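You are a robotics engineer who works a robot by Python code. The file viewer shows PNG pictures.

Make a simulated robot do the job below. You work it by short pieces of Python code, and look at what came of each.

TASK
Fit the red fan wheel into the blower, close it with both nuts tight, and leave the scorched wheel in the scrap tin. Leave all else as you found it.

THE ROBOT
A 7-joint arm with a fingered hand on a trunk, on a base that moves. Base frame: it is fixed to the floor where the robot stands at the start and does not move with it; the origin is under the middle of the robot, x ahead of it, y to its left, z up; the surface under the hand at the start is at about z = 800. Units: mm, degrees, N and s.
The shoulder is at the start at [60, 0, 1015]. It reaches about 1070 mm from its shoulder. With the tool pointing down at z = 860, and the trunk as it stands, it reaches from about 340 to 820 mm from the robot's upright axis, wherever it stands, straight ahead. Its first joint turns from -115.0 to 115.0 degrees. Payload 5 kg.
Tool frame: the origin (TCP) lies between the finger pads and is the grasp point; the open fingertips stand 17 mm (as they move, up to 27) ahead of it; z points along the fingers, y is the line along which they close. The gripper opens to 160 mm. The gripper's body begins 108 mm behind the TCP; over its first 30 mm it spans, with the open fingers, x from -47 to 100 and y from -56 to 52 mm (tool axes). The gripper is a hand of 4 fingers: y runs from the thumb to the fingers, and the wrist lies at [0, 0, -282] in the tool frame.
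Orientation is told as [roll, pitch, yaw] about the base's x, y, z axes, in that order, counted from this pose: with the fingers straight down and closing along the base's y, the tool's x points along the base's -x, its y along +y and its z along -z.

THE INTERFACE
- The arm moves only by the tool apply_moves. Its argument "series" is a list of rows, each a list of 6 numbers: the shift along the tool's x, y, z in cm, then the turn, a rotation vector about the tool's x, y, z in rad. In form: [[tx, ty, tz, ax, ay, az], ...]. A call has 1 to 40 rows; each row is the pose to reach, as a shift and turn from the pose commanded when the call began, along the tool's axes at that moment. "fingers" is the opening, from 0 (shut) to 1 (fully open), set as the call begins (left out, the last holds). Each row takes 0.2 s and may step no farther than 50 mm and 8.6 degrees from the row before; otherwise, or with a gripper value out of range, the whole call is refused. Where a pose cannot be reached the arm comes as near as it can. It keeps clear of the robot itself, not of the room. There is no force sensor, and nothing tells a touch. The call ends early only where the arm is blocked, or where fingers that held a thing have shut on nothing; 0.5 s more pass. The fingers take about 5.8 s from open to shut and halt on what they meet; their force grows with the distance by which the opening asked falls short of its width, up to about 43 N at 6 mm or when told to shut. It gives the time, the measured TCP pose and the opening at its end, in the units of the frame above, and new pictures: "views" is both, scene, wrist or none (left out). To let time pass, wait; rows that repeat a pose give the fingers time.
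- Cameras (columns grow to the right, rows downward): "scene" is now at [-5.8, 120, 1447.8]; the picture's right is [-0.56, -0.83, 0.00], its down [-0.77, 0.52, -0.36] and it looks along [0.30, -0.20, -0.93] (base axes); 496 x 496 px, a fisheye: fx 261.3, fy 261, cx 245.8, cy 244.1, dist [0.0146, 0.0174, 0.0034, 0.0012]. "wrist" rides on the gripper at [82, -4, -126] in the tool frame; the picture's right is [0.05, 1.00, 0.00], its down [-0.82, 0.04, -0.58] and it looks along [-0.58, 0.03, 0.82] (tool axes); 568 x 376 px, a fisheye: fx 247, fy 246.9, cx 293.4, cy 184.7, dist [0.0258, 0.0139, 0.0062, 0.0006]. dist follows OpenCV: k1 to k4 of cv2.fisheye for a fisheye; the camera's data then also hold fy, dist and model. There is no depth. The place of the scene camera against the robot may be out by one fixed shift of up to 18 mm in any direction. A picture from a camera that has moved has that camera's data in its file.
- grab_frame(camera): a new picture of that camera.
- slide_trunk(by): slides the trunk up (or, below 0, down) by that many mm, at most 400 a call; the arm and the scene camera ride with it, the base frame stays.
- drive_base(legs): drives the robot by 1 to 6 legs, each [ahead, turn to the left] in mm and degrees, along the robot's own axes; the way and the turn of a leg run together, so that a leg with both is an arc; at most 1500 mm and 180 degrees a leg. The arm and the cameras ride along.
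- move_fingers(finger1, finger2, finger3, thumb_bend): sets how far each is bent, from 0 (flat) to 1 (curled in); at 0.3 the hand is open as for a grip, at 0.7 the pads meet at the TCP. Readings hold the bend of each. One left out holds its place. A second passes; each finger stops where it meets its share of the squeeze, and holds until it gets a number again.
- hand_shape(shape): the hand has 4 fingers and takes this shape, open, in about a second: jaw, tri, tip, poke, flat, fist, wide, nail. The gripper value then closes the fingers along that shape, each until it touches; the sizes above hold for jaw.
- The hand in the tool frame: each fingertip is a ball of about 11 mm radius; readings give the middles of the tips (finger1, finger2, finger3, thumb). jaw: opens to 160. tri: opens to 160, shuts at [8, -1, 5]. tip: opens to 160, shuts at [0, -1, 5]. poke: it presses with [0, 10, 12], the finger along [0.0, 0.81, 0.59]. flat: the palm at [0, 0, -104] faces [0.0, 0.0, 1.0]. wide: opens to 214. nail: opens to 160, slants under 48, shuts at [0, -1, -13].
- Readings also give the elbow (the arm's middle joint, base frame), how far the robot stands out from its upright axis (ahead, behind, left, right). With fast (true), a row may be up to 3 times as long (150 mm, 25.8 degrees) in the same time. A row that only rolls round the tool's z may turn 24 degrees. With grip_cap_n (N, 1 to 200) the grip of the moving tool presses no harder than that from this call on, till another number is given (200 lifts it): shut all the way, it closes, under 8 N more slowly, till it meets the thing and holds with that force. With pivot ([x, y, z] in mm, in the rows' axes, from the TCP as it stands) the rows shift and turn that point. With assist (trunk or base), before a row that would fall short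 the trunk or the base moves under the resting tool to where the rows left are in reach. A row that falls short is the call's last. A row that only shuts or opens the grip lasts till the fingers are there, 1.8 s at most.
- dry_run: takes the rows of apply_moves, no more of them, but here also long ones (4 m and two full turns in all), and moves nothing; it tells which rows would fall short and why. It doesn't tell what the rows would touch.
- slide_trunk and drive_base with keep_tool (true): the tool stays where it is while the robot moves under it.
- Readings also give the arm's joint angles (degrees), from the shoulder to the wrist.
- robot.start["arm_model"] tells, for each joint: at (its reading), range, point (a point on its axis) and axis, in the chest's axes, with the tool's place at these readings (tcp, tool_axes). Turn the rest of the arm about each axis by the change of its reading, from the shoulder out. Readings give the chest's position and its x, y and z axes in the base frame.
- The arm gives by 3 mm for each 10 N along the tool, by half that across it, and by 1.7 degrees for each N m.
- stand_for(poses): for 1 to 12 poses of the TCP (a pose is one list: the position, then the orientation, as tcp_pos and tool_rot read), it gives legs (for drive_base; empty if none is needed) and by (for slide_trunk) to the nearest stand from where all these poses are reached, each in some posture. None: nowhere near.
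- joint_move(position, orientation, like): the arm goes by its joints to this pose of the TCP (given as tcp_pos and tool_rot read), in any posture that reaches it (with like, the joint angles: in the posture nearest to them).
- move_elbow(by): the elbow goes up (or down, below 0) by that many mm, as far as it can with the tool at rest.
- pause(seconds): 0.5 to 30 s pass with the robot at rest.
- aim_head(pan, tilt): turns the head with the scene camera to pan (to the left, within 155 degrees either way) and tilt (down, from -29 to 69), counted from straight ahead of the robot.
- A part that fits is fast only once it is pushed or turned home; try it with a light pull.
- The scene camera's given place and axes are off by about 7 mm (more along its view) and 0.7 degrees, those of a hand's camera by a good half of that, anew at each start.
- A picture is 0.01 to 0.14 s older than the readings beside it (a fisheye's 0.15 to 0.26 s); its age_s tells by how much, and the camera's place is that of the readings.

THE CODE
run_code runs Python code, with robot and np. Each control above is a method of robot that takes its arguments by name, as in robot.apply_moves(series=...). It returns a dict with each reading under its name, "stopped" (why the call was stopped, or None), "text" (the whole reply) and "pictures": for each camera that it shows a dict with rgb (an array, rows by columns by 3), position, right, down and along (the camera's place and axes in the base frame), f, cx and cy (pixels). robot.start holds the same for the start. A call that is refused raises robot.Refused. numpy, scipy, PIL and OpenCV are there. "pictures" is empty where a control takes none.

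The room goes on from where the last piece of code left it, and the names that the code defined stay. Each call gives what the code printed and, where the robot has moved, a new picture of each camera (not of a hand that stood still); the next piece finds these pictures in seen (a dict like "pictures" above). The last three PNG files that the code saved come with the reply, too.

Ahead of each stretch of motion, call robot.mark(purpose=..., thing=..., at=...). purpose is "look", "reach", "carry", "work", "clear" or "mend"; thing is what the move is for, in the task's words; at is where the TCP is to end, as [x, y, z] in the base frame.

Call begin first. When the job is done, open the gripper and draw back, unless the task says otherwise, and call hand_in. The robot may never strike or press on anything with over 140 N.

Request:
begin()

```text
The code runs in /workdir/runs/start0.
time: 0.0
tcp_pos: [544.3, -31.3, 942.5]
tool_rot: [0.0, 0.0, -0.1]
grip_width: 159.9
shape: jaw
bend: [0.3, 0.3, 0.3, 0.3]
fingertips: [[29.5, 90.2, 6.7], [-0.4, 89.9, 7.0], [-29.8, 90.1, 6.5], [0.4, -92.0, 4.2]]
joint angles: [10.8, 12.8, 8.1, 106.9, -21.7, 71.1, -111.5]
elbow: [182.5, -19.4, 1384.0]
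trunk travel left (down, up): [-624.0, 366.0]
robot x, y, heading: [0.4, 1.8, -0.3]
stands out: [604.0, 302.0, 345.0, 345.0]
chest position: [0.6, -0.3, 1015.3]
chest axes: [[1.0, 0.0, -0.0001], [0.0, 1.0, 0.0], [0.0001, 0.0, 1.0]]
head pan, tilt: [-34.1, 68.8]
at 0 s; pictures: scene, wrist
```

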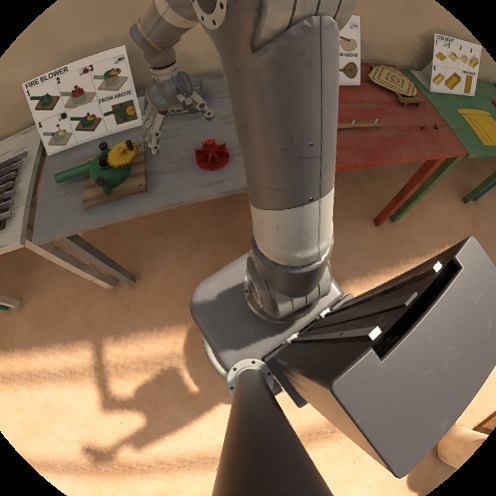

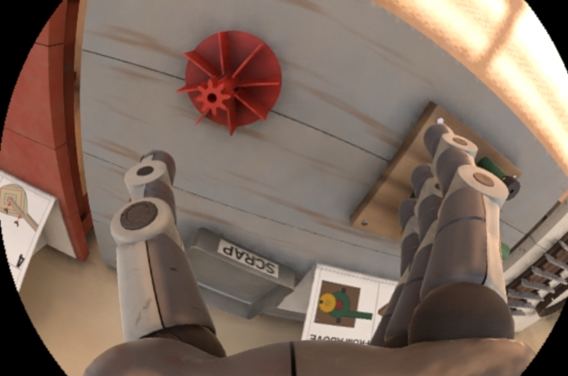

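```python
import cv2, json
from PIL import Image
print(robot.start.keys())
for k,v in robot.start.items():
    if k not in ('pictures','text'): print(k, v)
P=robot.start['pictures']
for c in P:
    print(c,{k:v for k,v in P[c].items() if k!='rgb'})
def crop(p,x0,y0,x1,y1,s,name):
    im=Image.fromarray(np.asarray(p['rgb']).astype(np.uint8)).crop((x0,y0,x1,y1))
    im=im.resize((int((x1-x0)*s),int((y1-y0)*s)),Image.BICUBIC); im.save(name)
crop(P['scene'],10,35,170,215,6,'a.png')
crop(P['wrist'],0,0,568,376,2.2,'b.png')
```

```text
dict_keys(['stopped', 'text', 'time', 'tcp_pos', 'tool_rot', 'grip_width', 'shape', 'bend', 'fingertips', 'joint angles', 'elbow', 'trunk travel left (down, up)', 'robot x, y, heading', 'stands out', 'chest position', 'chest axes', 'head pan, tilt', 'pictures', 'arm_model'])
stopped None
time 0.0
tcp_pos [544.3, -31.3, 942.5]
tool_rot [0.0, 0.0, -0.1]
grip_width 159.9
shape jaw
bend [0.3, 0.3, 0.3, 0.3]
fingertips [[29.5, 90.2, 6.7], [-0.4, 89.9, 7.0], [-29.8, 90.1, 6.5], [0.4, -92.0, 4.2]]
joint angles [10.8, 12.8, 8.1, 106.9, -21.7, 71.1, -111.5]
elbow [182.5, -19.4, 1384.0]
trunk travel left (down, up) [-624.0, 366.0]
robot x, y, heading [0.4, 1.8, -0.3]
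stands out [604.0, 302.0, 345.0, 345.0]
chest position [0.6, -0.3, 1015.3]
chest axes [[1.0, 0.0, -0.0001], [0.0, 1.0, 0.0], [0.0001, 0.0, 1.0]]
head pan, tilt [-34.1, 68.8]
arm_model {'at': [10.76, 12.8, 8.12, 106.85, -21.74, 71.14, -111.5], 'range': [[-112.0, 112.0], [-18.0, 155.0], [-147.0, 147.0], [2.0, 147.0], [-164.0, 164.0], [-164.0, 164.0], [-172.0, 172.0]], 'point': [[60.0, 0.0, -99.9], [59.9, 0.0, 0.1], [85.2, -4.8, 113.2], [182.7, -17.7, 368.7], [311.5, -23.2, 341.1], [544.0, -30.6, 209.4], [544.0, -30.6, 139.4]], 'axis': [[0.0001, 0.0, -1.0], [0.1867, 0.9824, 0.0], [0.2176, -0.0414, 0.9752], [0.0496, 0.9983, 0.0313], [0.8698, -0.0277, -0.4926], [0.3175, 0.8057, -0.5001], [0.0, 0.0001, -1.0]], 'slides': [False, False, False, False, False, False, False], 'tcp': [544.0, -30.6, -72.3], 'tool_axes': [[-1.0, 0.0001, 0.0], [0.0001, 1.0, 0.0001], [0.0, 0.0001, -1.0]]}
scene {'position': array([  -5.8,  120. , 1447.8]), 'right': array([-5.602e-01, -8.283e-01,  1.000e-04]), 'down': array([-0.7721,  0.5221, -0.3623]), 'along': array([ 0.3001, -0.203 , -0.932 ]), 'f': 261.3, 'cx': 245.8, 'cy': 244.1, 'fy': 261.0, 'dist': array([0.0146, 0.0174, 0.0034, 0.0012]), 'model': 'fisheye', 'age_s': 0.2}
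wrist {'position': array([ 464.1,  -33.2, 1067.4]), 'right': array([-5.030e-02,  9.988e-01, -2.000e-04]), 'down': array([0.8165, 0.0412, 0.5757]), 'along': array([ 0.575 ,  0.0288, -0.8176]), 'f': 247.0, 'cx': 293.4, 'cy': 184.7, 'fy': 246.9, 'dist': array([0.0258, 0.0139, 0.0062, 0.0006]), 'model': 'fisheye', 'age_s': 0.154}
at 0 s; pictures: a.png, b.png
```

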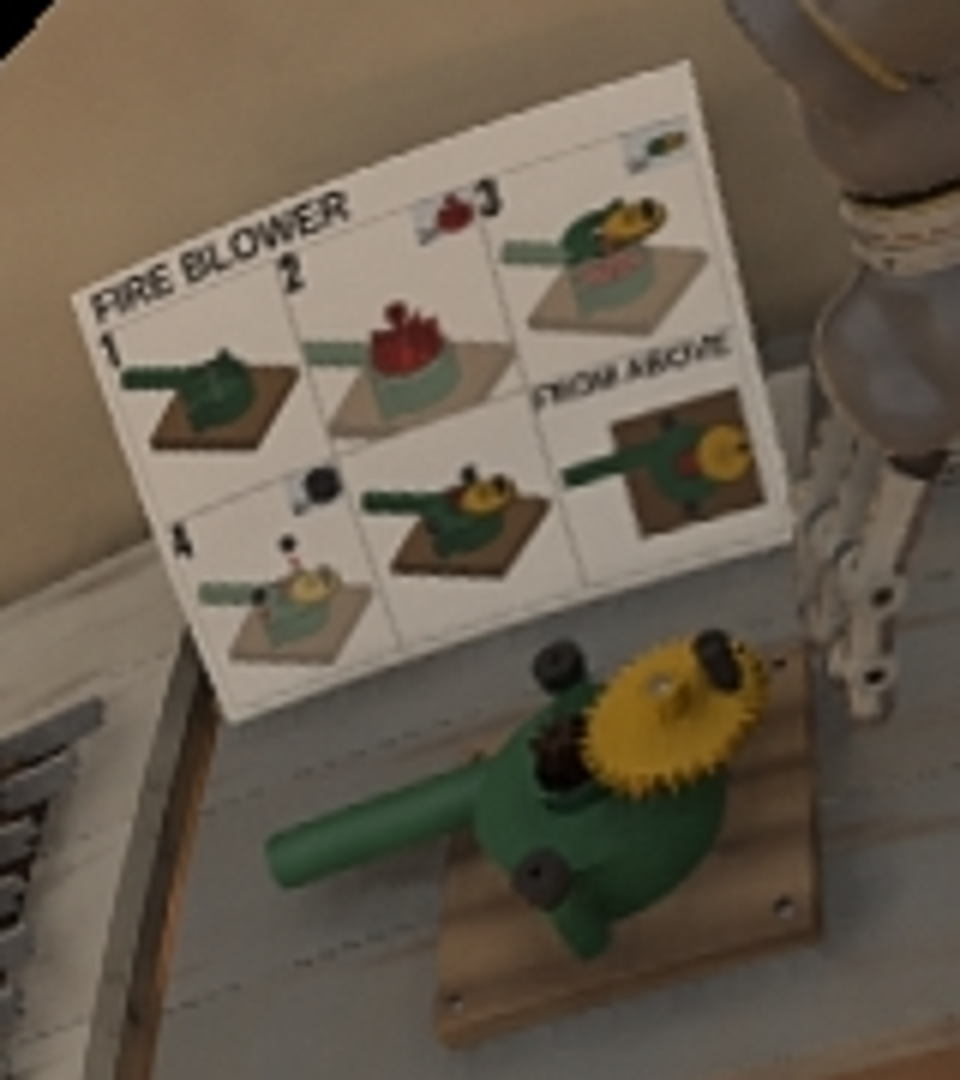

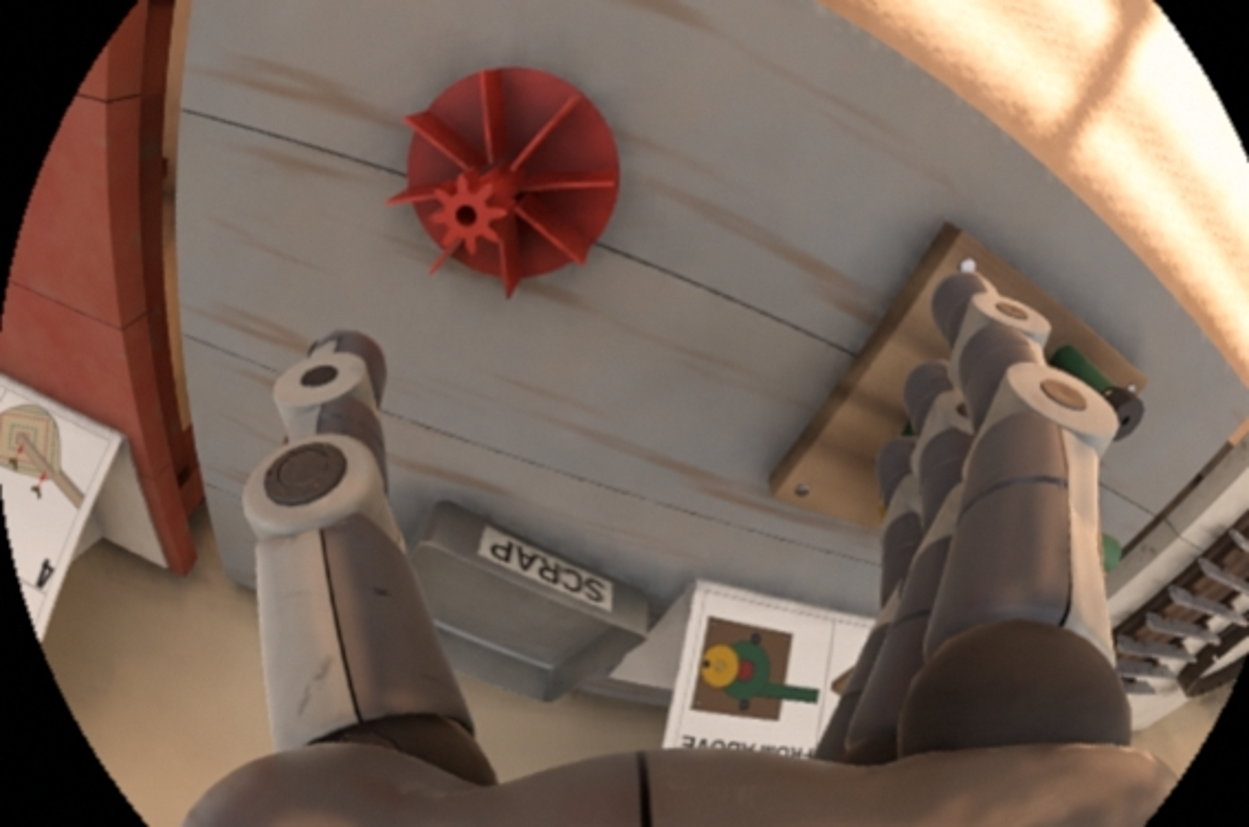

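```python
from scipy.spatial.transform import Rotation as Rot
def KD(p):
    K=np.array([[p['f'],0,p['cx']],[0,p.get('fy',p['f']),p['cy']],[0,0,1.]]); return K,np.array(p['dist'],float)
def camR(p):
    R=np.stack([p['right'],p['down'],p['along']],1).astype(float)
    u,s,vt=np.linalg.svd(R); return u@vt
def ray(p,u,v):
    K,D=KD(p)
    x=(u-K[0,2])/K[0,0]; y=(v-K[1,2])/K[1,1]; rd=np.hypot(x,y); th=rd
    for _ in range(20):
        t2=th*th
        th-= (th*(1+D[0]*t2+D[1]*t2**2+D[2]*t2**3+D[3]*t2**4)-rd)/(1+3*D[0]*t2+5*D[1]*t2**2+7*D[2]*t2**3+9*D[3]*t2**4)
    d=np.array([x/rd*np.sin(th),y/rd*np.sin(th),np.cos(th)]) if rd>1e-9 else np.array([0,0,1.])
    return camR(p)@d
def proj(p,X):
    K,D=KD(p); X=np.atleast_2d(np.array(X,float))
    c=(X-np.array(p['position']))@camR(p)
    r=np.hypot(c[:,0],c[:,1]); th=np.arctan2(r,c[:,2]); t2=th*th
    rd=th*(1+D[0]*t2+D[1]*t2**2+D[2]*t2**3+D[3]*t2**4); r=np.maximum(r,1e-9)
    return np.stack([K[0,0]*rd*c[:,0]/r+K[0,2],K[1,1]*rd*c[:,1]/r+K[1,2]],1)
def onz(p,u,v,z):
    d=ray(p,u,v); o=np.array(p['position']); return o+d*(z-o[2])/d[2]
def tri(obs):
    A=np.zeros((3,3));b=np.zeros(3)
    for p,u,v in obs:
        d=ray(p,u,v);M=np.eye(3)-np.outer(d,d);A+=M;b+=M@np.array(p['position'])
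    X=np.linalg.solve(A,b)
    return X,[np.round(proj(p,X)[0]-[u,v],1) for p,u,v in obs]
def ortho(p,cx,cy,z,half,s,name=None,grid=20):
    # top view on plane z: up=+x, left=+y
    n=int(2*half*s); ii,jj=np.mgrid[0:n,0:n]
    X=np.stack([cx+half-(ii+.5)/s,cy+half-(jj+.5)/s,np.full(ii.shape,z,float)],-1).reshape(-1,3)
    uv=proj(p,X).reshape(n,n,2).astype(np.float32)
    im=cv2.remap(np.asarray(p['rgb']).astype(np.uint8),uv[...,0],uv[...,1],cv2.INTER_CUBIC)
    if grid:
        for gx in np.arange(np.ceil((cx-half)/grid)*grid,cx+half,grid):
            i=int((cx+half-gx)*s); cv2.line(im,(0,i),(12,i),(0,255,255),1); cv2.putText(im,str(int(gx)),(14,i+4),0,.4,(0,255,255),1)
            for gy in np.arange(np.ceil((cy-half)/grid)*grid,cy+half,grid):
                j=int((cy+half-gy)*s); cv2.circle(im,(j,i),1,(0,255,255),-1)
        for gy in np.arange(np.ceil((cy-half)/grid)*grid,cy+half,grid):
            j=int((cy+half-gy)*s); cv2.putText(im,str(int(gy)),(j-12,12),0,.4,(0,255,255),1)
    if name: Image.fromarray(im).save(name)
    return im
np.set_printoptions(precision=1,suppress=True)
S0=P['scene'];W0=P['wrist']
print('red pinion',tri([(S0,210,144),(W0,211.5,97.3)]))
print('board corner near right',tri([(S0,10+820/6,35+920/6),(W0,961/2.2,229/2.2)]))
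print('screw near right',tri([(S0,10+785/6-.5,35+907/6-.5),(W0,967/2.2,265/2.2)]))
print('screw far right',tri([(S0,10+782/6-.5,35+662/6-.5),(W0,802/2.2,490/2.2)]))
print('screw near left',tri([(S0,10+456/6-.5,35+1001/6-.5),(W0,1131/2.2,387/2.2)]))
print('nut near',tri([(S0,10+540/6-.5,35+873/6-.5),(W0,1126/2.2,407/2.2)]))
print('red base',onz(W0,513/2.2,172/2.2,802),onz(W0,408/2.2,172/2.2,802),onz(W0,619/2.2,172/2.2,802))
ortho(S0,600,50,800,350,1.4,'a.png',50)
ortho(W0,600,50,800,350,1.4,'b.png',50)
crop(S0,150,90,270,210,8,'c.png')
```

```text
red pinion (array([ 523.4, -105.2,  848.8]), [array([ 0.1, -0.1]), array([ 0.5, -0. ])])
board corner near right (array([518.8, 130.9, 815.8]), [array([-0.7, -0.3]), array([-1.2, -1.8])])
screw near right (array([539.3, 142.9, 815.8]), [array([-0.1, -0.1]), array([-0.2, -0.3])])
screw far right (array([697.4,  79.2, 822.8]), [array([0.1, 0.1]), array([0.1, 0.4])])
screw near left (array([606.6, 325.5, 816.5]), [array([0.1, 0.1]), array([0.1, 0.4])])
nut near (array([584.8, 240.3, 881.2]), [array([0.5, 0.6]), array([0.5, 1.9])])
red base [514.7 -95.2 802. ] [ 512.8 -150.4  802. ] [514.1 -43.4 802. ]
at 0 s; pictures: a.png, b.png, c.png
```

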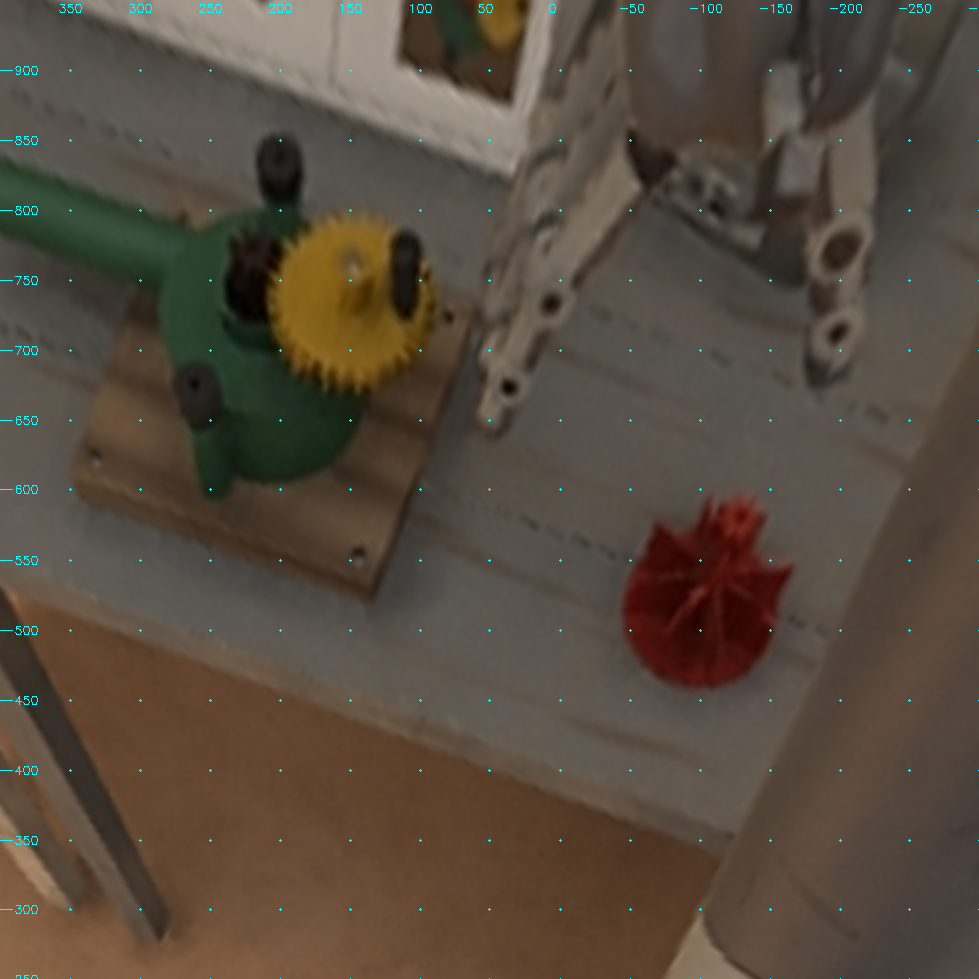

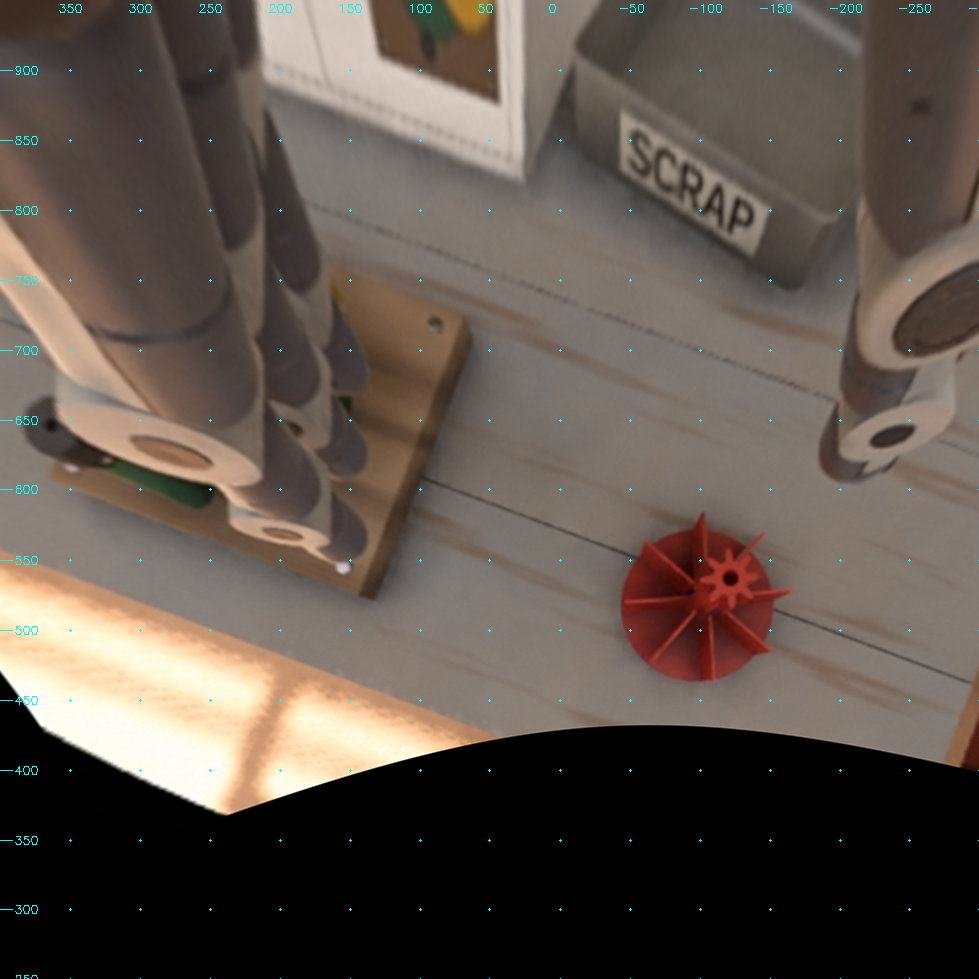

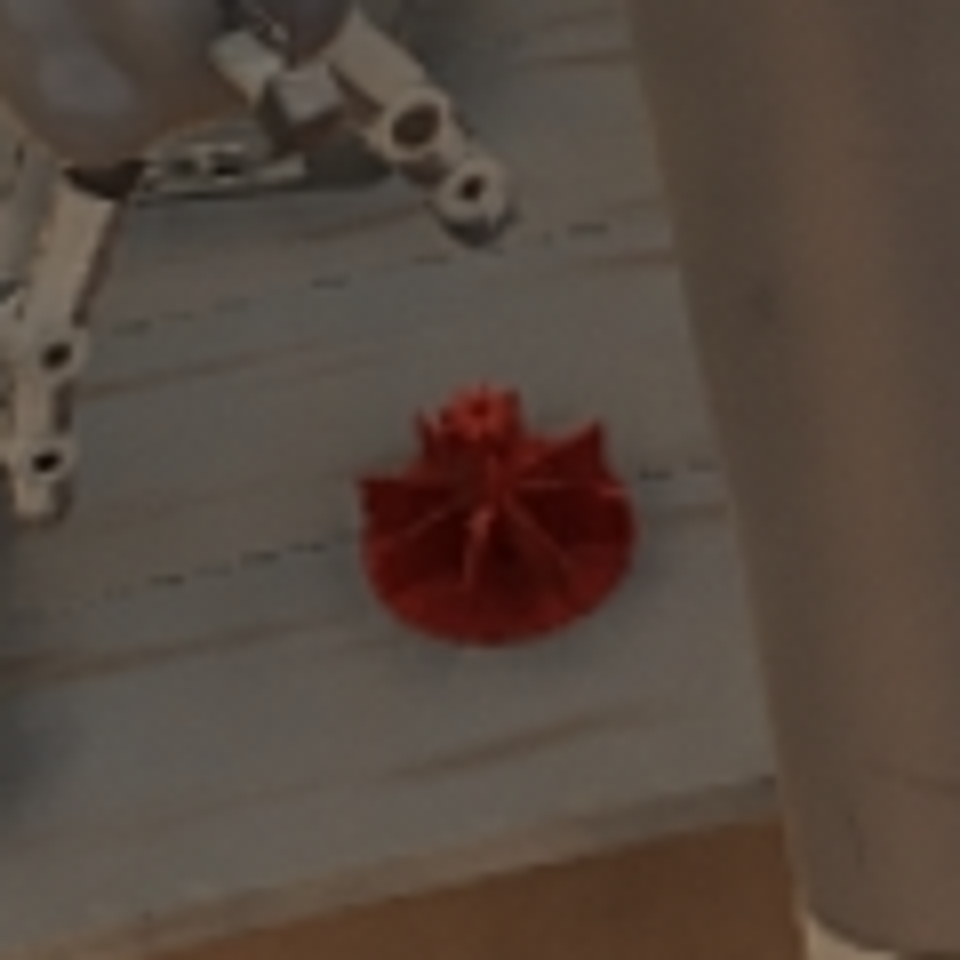

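```python
ortho(S0,150,0,0,800,0.6,'a.png',100)
crop(S0,150,160,496,496,3,'b.png')
for nm,(u,v),z in [('near nut',(10+540/6-.5,35+873/6-.5),881),('far nut',(10+558/6-.5,35+660/6-.5),881),('gear axle',(10+660/6-.5,35+683/6-.5),900),('handle',(10+712/6-.5,35+640/6-.5),910),('pinion',(10+562/6-.5,35+740/6-.5),875)]:
    print(nm,onz(S0,u,v,z))
print(robot.stand_for(poses=[[585,240,875,0,0,0],[735,190,875,0,0,0],[515,-97,850,0,0,0],[870,-140,860,0,0,0],[870,-140,940,0,0,0]]))
import inspect
print([m for m in dir(robot) if not m.startswith('_')])
```

```text
near nut [588.4 241.2 881. ]
far nut [730.3 189.2 881. ]
gear axle [644.4 143.5 900. ]
handle [641.9 109.8 910. ]
pinion [675.1 205.2 875. ]
{'stopped': None, 'text': 'legs: [[0.0, 33.7], [270.4, 0.0], [0.0, -33.7]]\nby: 100.0', 'legs': [[0.0, 33.7], [270.4, 0.0], [0.0, -33.7]], 'by': 100.0, 'pictures': {}}
['Refused', 'start']
at 0 s; pictures: scene, wrist, a.png, b.png
```

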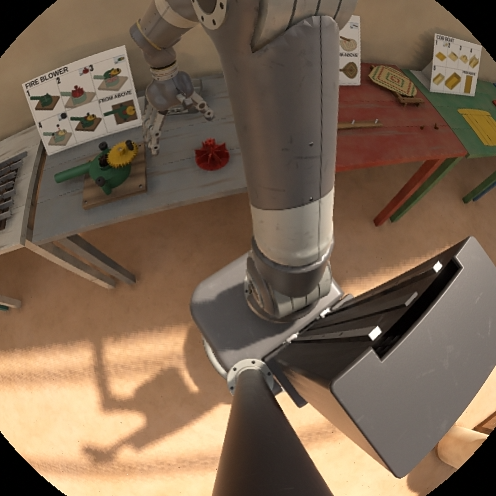

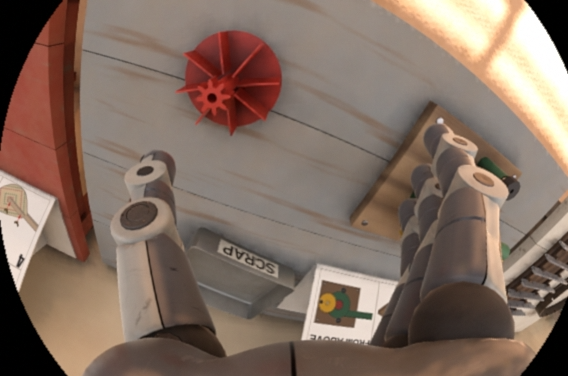

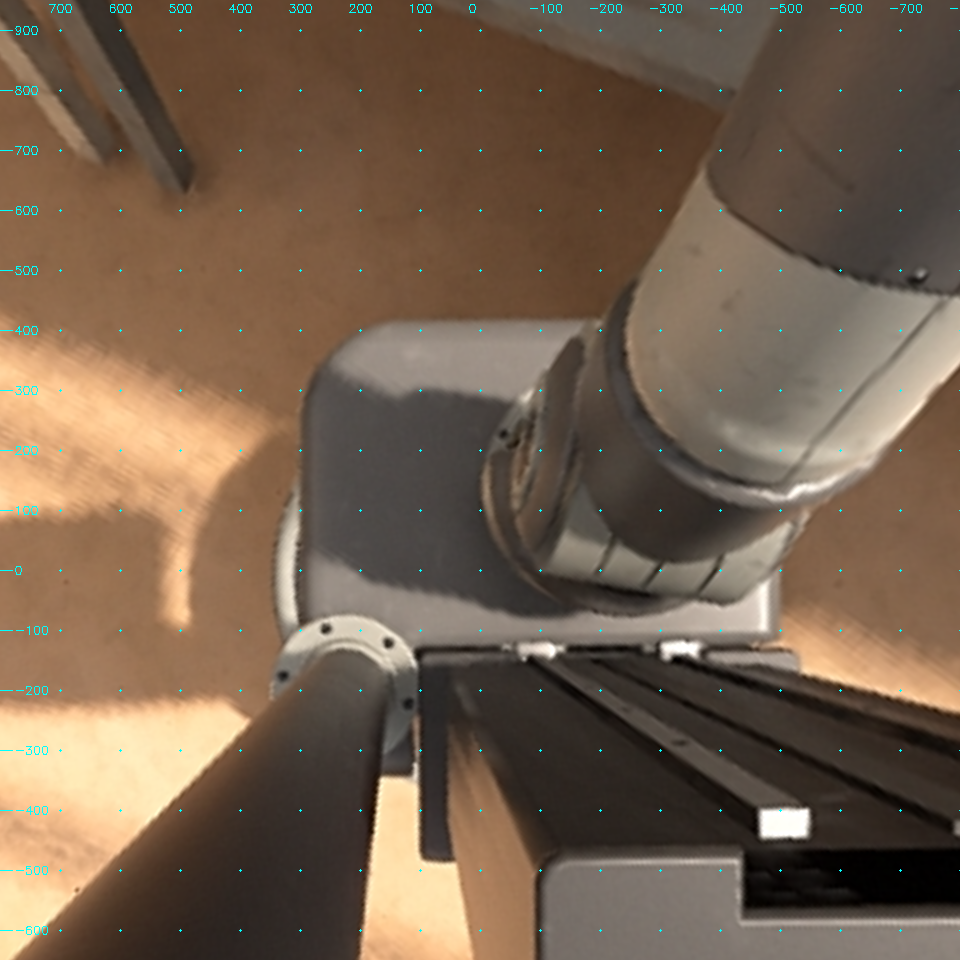

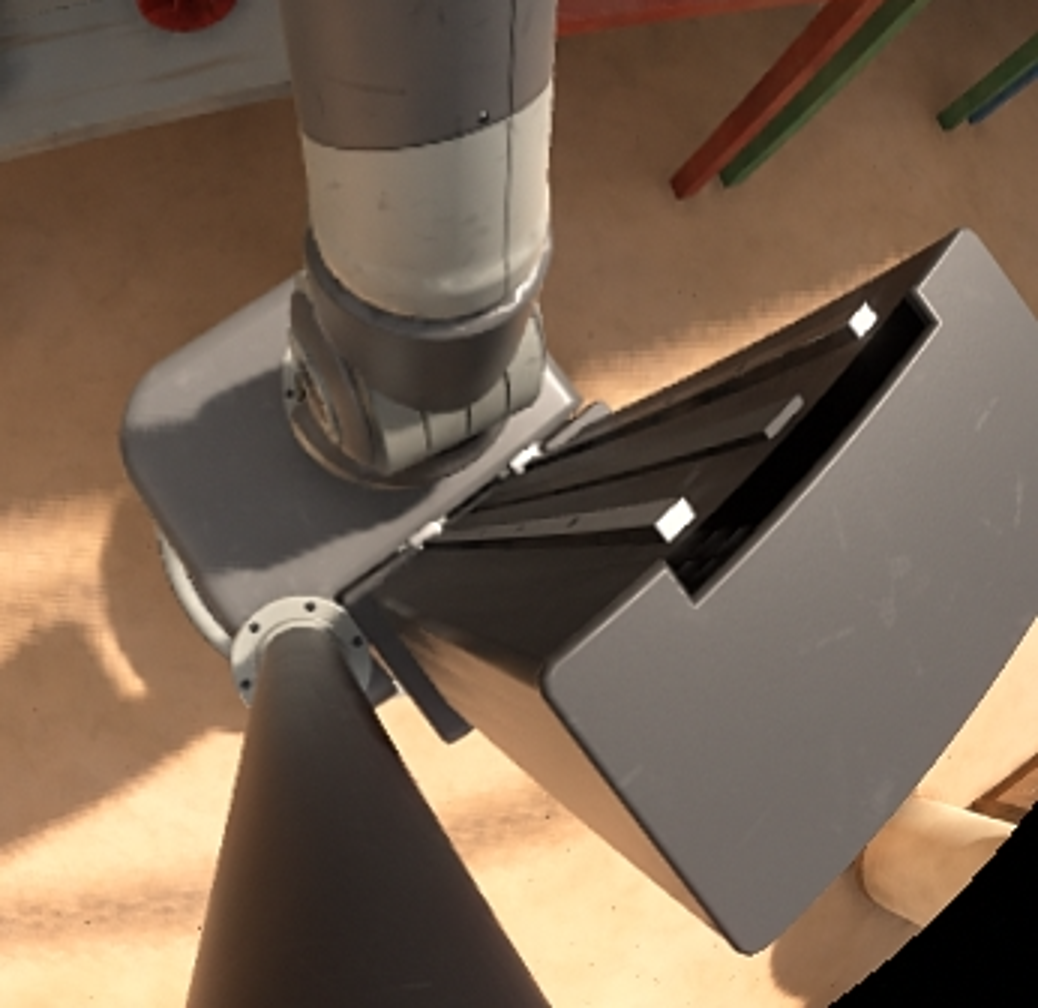

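```python
crop(W0,170,215,330,330,7,'a.png')
for z in (830,840,850):
    print(z,[onz(W0,u/2.2,v/2.2,z) for u,v in [(410,548),(655,637),(550,703),(450,668)]])
print([onz(W0,u/2.2,v/2.2,800) for u,v in [(436,499),(642,596),(548,668),(440,630)]])
R0=np.diag([-1.,1,-1])
def Rof(rpy): return Rot.from_euler('xyz',rpy,degrees=True).as_matrix()@R0
def row(p0,Ra,p,R): return list(map(float,np.r_[Ra.T@(np.array(p)-p0)/10,Rot.from_matrix(Ra.T@R).as_rotvec()]))
p0=np.array(robot.start['tcp_pos']);Ra=Rof(robot.start['tool_rot'])
for tgt in ([860,-135,930],[860,-135,850],[790,-135,930],[730,190,950]):
    print(tgt,robot.dry_run(series=[row(p0,Ra,tgt,Rof([0,0,0]))])['text'])
```

```text
830 [array([ 765.1, -188.9,  830. ]), array([864. ,  -5.2, 830. ]), array([1012.7, -104.9,  830. ]), array([ 951.4, -198.9,  830. ])]
840 [array([ 752.4, -182.3,  840. ]), array([847.2,  -6.4, 840. ]), array([ 989.6, -101.9,  840. ]), array([ 930.9, -192. ,  840. ])]
850 [array([ 739.7, -175.8,  850. ]), array([830.3,  -7.6, 850. ]), array([966.5, -98.9, 850. ]), array([ 910.3, -185. ,  850. ])]
[array([ 742.5, -172.2,  800. ]), array([847. , -16.9, 800. ]), array([ 989.3, -108.2,  800. ]), array([ 930.2, -211.5,  800. ])]
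[860, -135, 930] would fall short: row 1 (row 1: the arm is stretched; short by 54.0 mm and 0.0 degrees; no clear posture reaches the last pose from here; it does with the base 100.0 mm ahead and 0.0 to the left and the trunk moved by 150.0; it does with the tool turned by [0.0, -30.0, 0.0] degrees about the base axes; with assist the robot looks for a place from which the rows are in reach)
fingertips at the last pose, as now bent (base frame): [[830.0, -44.0, 923.0], [860.0, -44.0, 923.0], [890.0, -44.0, 923.0], [860.0, -226.0, 926.0]]
[860, -135, 850] would fall short: row 1 (row 1: the arm is stretched; short by 38.0 mm and 0.0 degrees; no clear posture reaches the last pose from here; it does with the base 100.0 mm ahead and 0.0 to the left; it does with the tool turned by [0.0, -30.0, 0.0] degrees about the base axes; with assist the robot looks for a place from which the rows are in reach)
fingertips at the last pose, as now bent (base frame): [[830.0, -44.0, 843.0], [860.0, -44.0, 843.0], [890.0, -44.0, 843.0], [860.0, -226.0, 846.0]]
[790, -135, 930] every row is in reach
fingertips at the last pose, as now bent (base frame): [[760.0, -44.0, 923.0], [790.0, -44.0, 923.0], [820.0, -44.0, 923.0], [790.0, -226.0, 926.0]]
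[730, 190, 950] every row is in reach
fingertips at the last pose, as now bent (base frame): [[699.0, 281.0, 943.0], [729.0, 281.0, 943.0], [759.0, 281.0, 943.0], [730.0, 99.0, 946.0]]
at 0 s; pictures: scene, wrist, a.png
```

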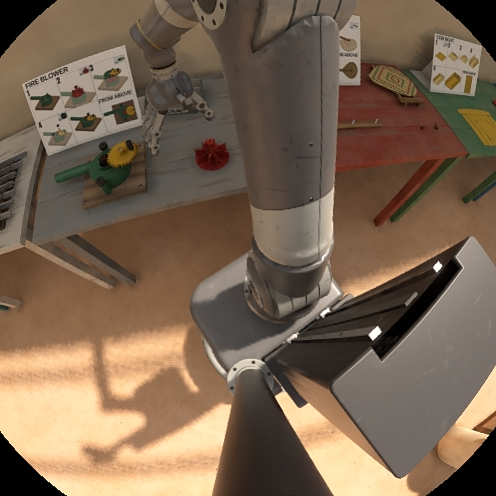

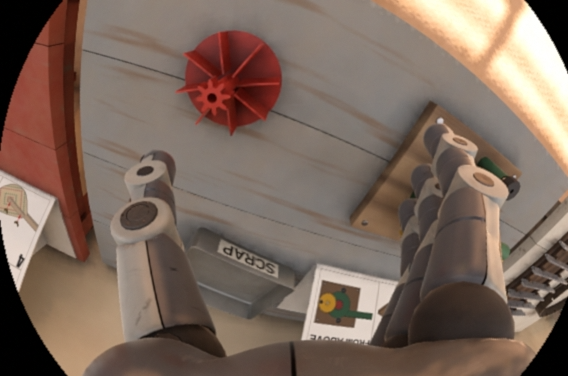

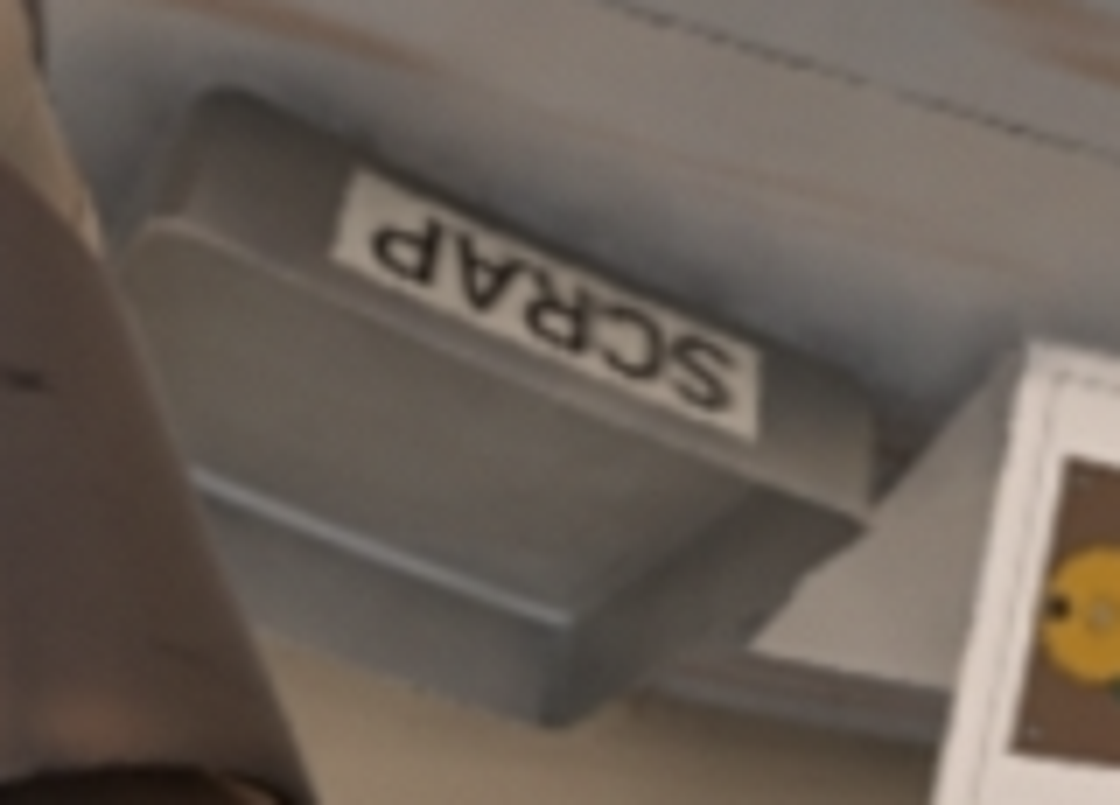

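```python
def show(r):
    print({k:r[k] for k in ('stopped','time','tcp_pos','tool_rot','grip_width','shape','bend','fingertips','joint angles','robot x, y, heading','chest position') if k in r})
robot.mark(purpose='reach',thing='near nut',at=[619,-31,1022])
r=robot.slide_trunk(by=80);show(r)
r=robot.drive_base(legs=[[75,0]]);show(r)
r=robot.hand_shape(shape='tri');show(r);print(r['text'])
```

```text
{'stopped': None, 'time': 1.5, 'tcp_pos': [544.8, -30.1, 1022.7], 'tool_rot': [0.0, 0.0, -0.1], 'grip_width': 159.9, 'shape': 'jaw', 'bend': [0.3, 0.3, 0.3, 0.3], 'fingertips': [[29.5, 90.2, 6.7], [-0.4, 89.9, 7.0], [-29.8, 90.1, 6.5], [0.4, -92.0, 4.2]], 'joint angles': [10.8, 12.9, 8.2, 106.8, -21.8, 71.1, -111.5], 'robot x, y, heading': [0.4, 1.8, -0.3], 'chest position': [0.2, 0.4, 1095.2]}
{'stopped': None, 'time': 3.0, 'tcp_pos': [619.6, -30.1, 1021.6], 'tool_rot': [0.0, 0.0, 0.0], 'grip_width': 159.9, 'shape': 'jaw', 'bend': [0.3, 0.3, 0.3, 0.3], 'fingertips': [[29.5, 90.2, 6.7], [-0.4, 89.9, 7.0], [-29.8, 90.1, 6.5], [0.4, -92.0, 4.2]], 'joint angles': [10.8, 12.8, 8.2, 106.8, -21.8, 71.2, -111.5], 'robot x, y, heading': [76.7, 1.8, -0.1], 'chest position': [75.3, -0.7, 1094.9]}
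{'stopped': None, 'time': 3.9, 'tcp_pos': [619.7, -30.1, 1021.5], 'tool_rot': [0.0, 0.0, 0.0], 'grip_width': 159.9, 'shape': 'tri', 'bend': [0.3, 0.3, 0.04, 0.29], 'fingertips': [[29.5, 90.2, 6.7], [-0.4, 89.9, 7.0], [-29.8, 121.7, -11.6], [-0.1, -93.5, 4.5]], 'joint angles': [10.8, 12.8, 8.2, 106.8, -21.8, 71.1, -111.5], 'robot x, y, heading': [76.6, 1.8, -0.1], 'chest position': [75.5, -0.7, 1094.9]}
time: 3.9
tcp_pos: [619.7, -30.1, 1021.5]
tool_rot: [0.0, 0.0, 0.0]
grip_width: 159.9
shape: tri
bend: [0.3, 0.3, 0.04, 0.29]
fingertips: [[29.5, 90.2, 6.7], [-0.4, 89.9, 7.0], [-29.8, 121.7, -11.6], [-0.1, -93.5, 4.5]]
joint angles: [10.8, 12.8, 8.2, 106.8, -21.8, 71.1, -111.5]
elbow: [258.9, -16.9, 1462.2]
trunk travel left (down, up): [-704.0, 286.0]
robot x, y, heading: [76.6, 1.8, -0.1]
stands out: [604.0, 302.0, 345.0, 345.0]
chest position: [75.5, -0.7, 1094.9]
chest axes: [[1.0, 0.0022, -0.0001], [-0.0022, 1.0, 0.0], [0.0001, 0.0, 1.0]]
head pan, tilt: [-34.1, 68.8]
at 4 s; pictures: scene, wrist
```

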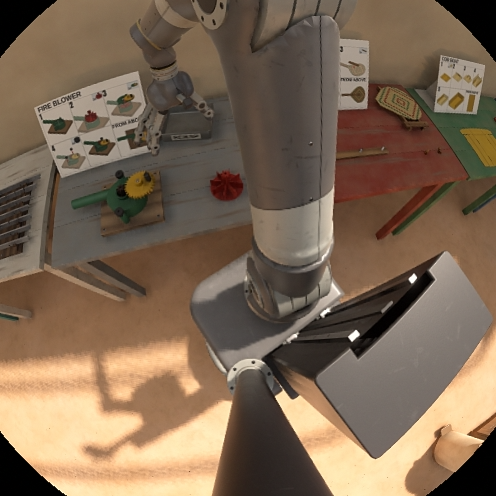

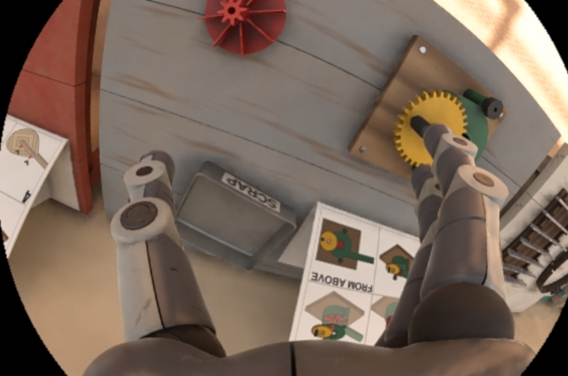

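```python
import copy
LOG=[]
def keep(r,tag):
    e={'tag':tag,'r':{k:v for k,v in r.items() if k not in('pictures','text')},'cmd':(CP.copy(),CR.copy())}
    e.update(r.get('pictures',{})); LOG.append(e); return e
CP=np.array([544.3,-30.6,942.5]);CR=Rof([0,0,0]);CY=0.
keep(robot.start,'start')
CP=np.array([619.6,-30.1,1022.0])
r['pictures']=dict(seen);keep(r,'stand')
def prof(n,ramp=2):
    v=np.array([min(1,(i+1)/(ramp+1),(n-i)/(ramp+1)) for i in range(n)]); return np.cumsum(v)/v.sum(), v.max()/v.sum()
def plan(wps,v=40,w=8.3,blend=0):
    # wps: list of [x,y,z,yaw]; returns sampled [x,y,z,yaw]
    Q=np.vstack([np.r_[CP,CY]]+[np.array(q,float) for q in wps])
    if blend and len(Q)>2:
        out=[Q[0]]
        for i in range(1,len(Q)-1):
            a,b,c=Q[i-1],Q[i],Q[i+1]
            fa=min(.5,blend/max(np.linalg.norm((a-b)[:3]),1e-6));fc=min(.5,blend/max(np.linalg.norm((c-b)[:3]),1e-6))
            pa=b+(a-b)*fa;pc=b+(c-b)*fc
            for t in np.linspace(0,1,9): out.append((1-t)**2*pa+2*t*(1-t)*b+t*t*pc)
        Q=np.vstack(out+[Q[-1]])
    d=np.diff(Q,axis=0); L=np.maximum(np.linalg.norm(d[:,:3],axis=1)/v,np.abs(d[:,3])/w)+1e-9; S=np.r_[0,np.cumsum(L)]
    n=1
    while prof(n)[1]*S[-1]>1: n+=1
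    s=prof(n)[0]*S[-1]
    return np.stack([np.interp(s,S,Q[:,k]) for k in range(4)],1)
def rows_of(T): return [row(CP,CR,t[:3],Rof([0,0,t[3]])) for t in T]
def run(T,tag='',views='none',dry=False,quiet=False,**kw):
    global CP,CR,CY
    T=np.array(T,float)
    if dry: print(len(T),robot.dry_run(series=rows_of(T))['text']); return
    if views!='none': kw['views']=views
    r=robot.apply_moves(series=rows_of(T),**kw)
    CP=T[-1,:3].copy();CY=float(T[-1,3]);CR=Rof([0,0,CY])
    e=keep(r,tag)
    if not quiet or r['stopped']: print(len(LOG)-1,tag,'cmd',CP,round(CY,1),'|',r['stopped'],r['tcp_pos'],r['tool_rot'],'w',r['grip_width'],r['bend'],r['fingertips'],'j',r['joint angles'])
    if r['stopped'] or 'short' in r['text']: print(r['text'])
    return r
def snap(tag,cam='wrist'):
    r=robot.grab_frame(camera=cam); e=keep(r,tag); print(len(LOG)-1,tag); return e[cam]
T=plan([[640,190,985,-110]])
run(T,dry=True)
robot.mark(purpose='reach',thing='near nut',at=[640,190,985])
r=run(T,'over',fingers=0.45)
import time; time.sleep(.4)
W2=snap('over')
crop(W2,120,0,460,260,3.5,'a.png')
print(LOG[-1]['r'])
for e in LOG:
    if 'wrist' in e:
        p=e['wrist'];cp,cr=e['cmd']; print(e['tag'],cr.T@(p['position']-cp), Rof(e['r']['tool_rot']).T@(p['position']-e['r']['tcp_pos']) if 'tcp_pos' in e['r'] else None)
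```

```text
16 every row is in reach
fingertips at the last pose, as now bent (base frame): [[734.0, 188.0, 979.0], [724.0, 160.0, 979.0], [744.0, 121.0, 998.0], [552.0, 222.0, 982.0]]
2 over cmd [640. 190. 985.] -110.0 | None [639.1, 192.3, 984.4] [-0.4, -0.1, -109.7] w 72.5 [0.52, 0.52, 0.01, 0.52] [[29.6, 46.9, 6.2], [-0.4, 46.3, 5.8], [-30.7, 124.2, -15.2], [-0.3, -49.0, 4.3]] j [-20.7, 22.5, -0.1, 98.8, -18.9, 69.2, 21.4]
3 over
{'stopped': None, 'taken': ''}
start [  80.2   -2.6 -124.9] [  80.2   -2.  -124.9]
stand [  80.    -1.6 -127.2] [  80.1   -1.6 -127.7]
over [  85.7   -3.8 -126.8] None
at 7 s; pictures: scene, wrist, a.png
```

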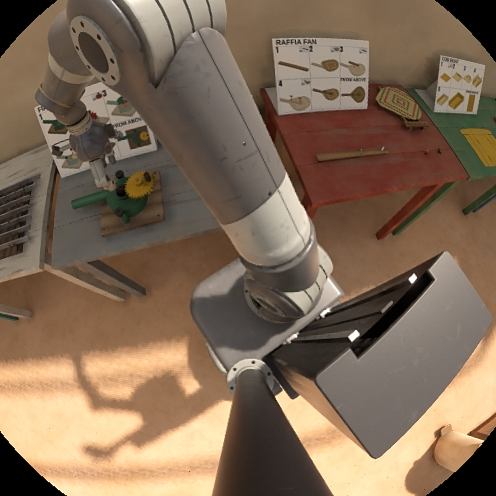

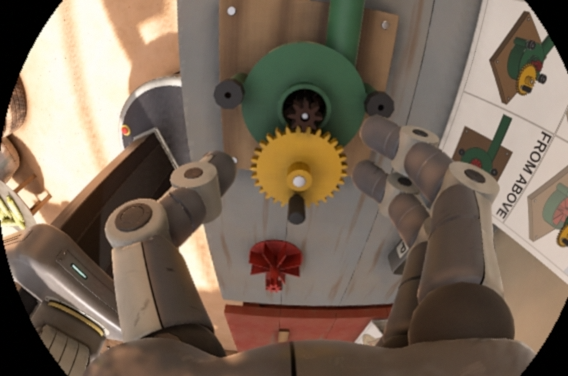

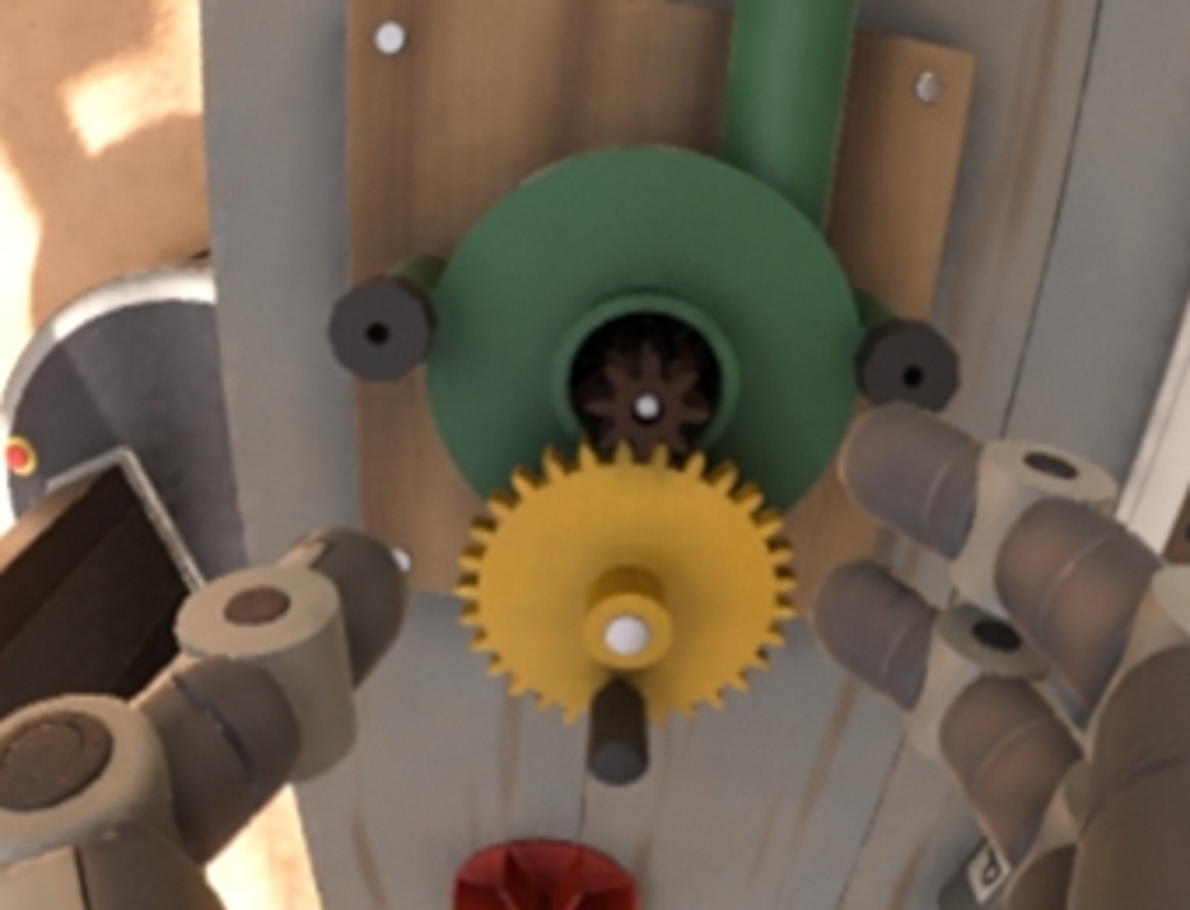

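```python
W1=LOG[1]['wrist'];S1=LOG[1]['scene'];S2=seen['scene']
print({k:v for k,v in W2.items() if k!='rgb'}); print({k:v for k,v in seen['wrist'].items() if k!='rgb'})
def c2(u,v,x0=120,y0=0,s=3.5): return (x0+u/s-.5,y0+v/s-.5)
crop(W1,340,20,520,180,6,'a.png')
crop(W2,200,20,410,240,5,'b.png')
im=Image.fromarray(W1['rgb']).crop((285,195,425,345)).rotate(180).resize((980,1050),Image.BICUBIC);im.save('c.png')
print('near nut',tri([(W0,1126/2.2-.5,407/2.2-.5),(W1,495,108),(W2,*c2(377,333))]))
print('screw nr',tri([(W0,967/2.2-.5,265/2.2-.5),(W1,422.5,49),(W2,*c2(398,560))]))
print('far nut',tri([(S0,10+558/6-.5,35+660/6-.5),(W2,*c2(913,376))]))
print('axle',tri([(S0,10+660/6-.5,35+683/6-.5),(W2,*c2(627,635))]))
print('handle',tri([(S0,10+712/6-.5,35+640/6-.5),(W2,*c2(619,761))]))
print('red',tri([(W0,211.5,97.3),(W1,231,10),(W2,275,286)]))
```

```text
{'position': array([ 665.7,  271.8, 1111.8]), 'right': array([ 1. , -0.3, -0. ]), 'down': array([-0.2, -0.8,  0.6]), 'along': array([-0.2, -0.6, -0.8]), 'f': 247.0, 'cx': 293.4, 'cy': 184.7, 'fy': 246.9, 'dist': array([0., 0., 0., 0.]), 'model': 'fisheye', 'age_s': 0.175}
{'position': array([ 665.7,  271.8, 1111.8]), 'right': array([ 1. , -0.3, -0. ]), 'down': array([-0.2, -0.8,  0.6]), 'along': array([-0.2, -0.6, -0.8]), 'f': 247.0, 'cx': 293.4, 'cy': 184.7, 'fy': 246.9, 'dist': array([0., 0., 0., 0.]), 'model': 'fisheye', 'age_s': 0.175}
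near nut (array([585.6, 236.9, 882.2]), [array([-0.5,  3.3]), array([-1.3, -2.1]), array([-2.3, -1.2])])
screw nr (array([538.3, 139.5, 821.9]), [array([0.7, 0.9]), array([-0.7, -1. ]), array([ 0.3, -0.3])])
far nut (array([723.7, 186.4, 888. ]), [array([ 0.3, -0.7]), array([-1.7, -2.1])])
axle (array([629.7, 141.8, 913.6]), [array([ 0.2, -0.5]), array([-0.9, -1.2])])
handle (array([618.6, 109.9, 929.7]), [array([ 0. , -0.1]), array([-0.3, -0.3])])
red (array([517.4, -98.1, 871.7]), [array([-0. ,  0.3]), array([-0.1, -0. ]), array([-0.1, -0.1])])
at 7 s; pictures: a.png, b.png, c.png
```

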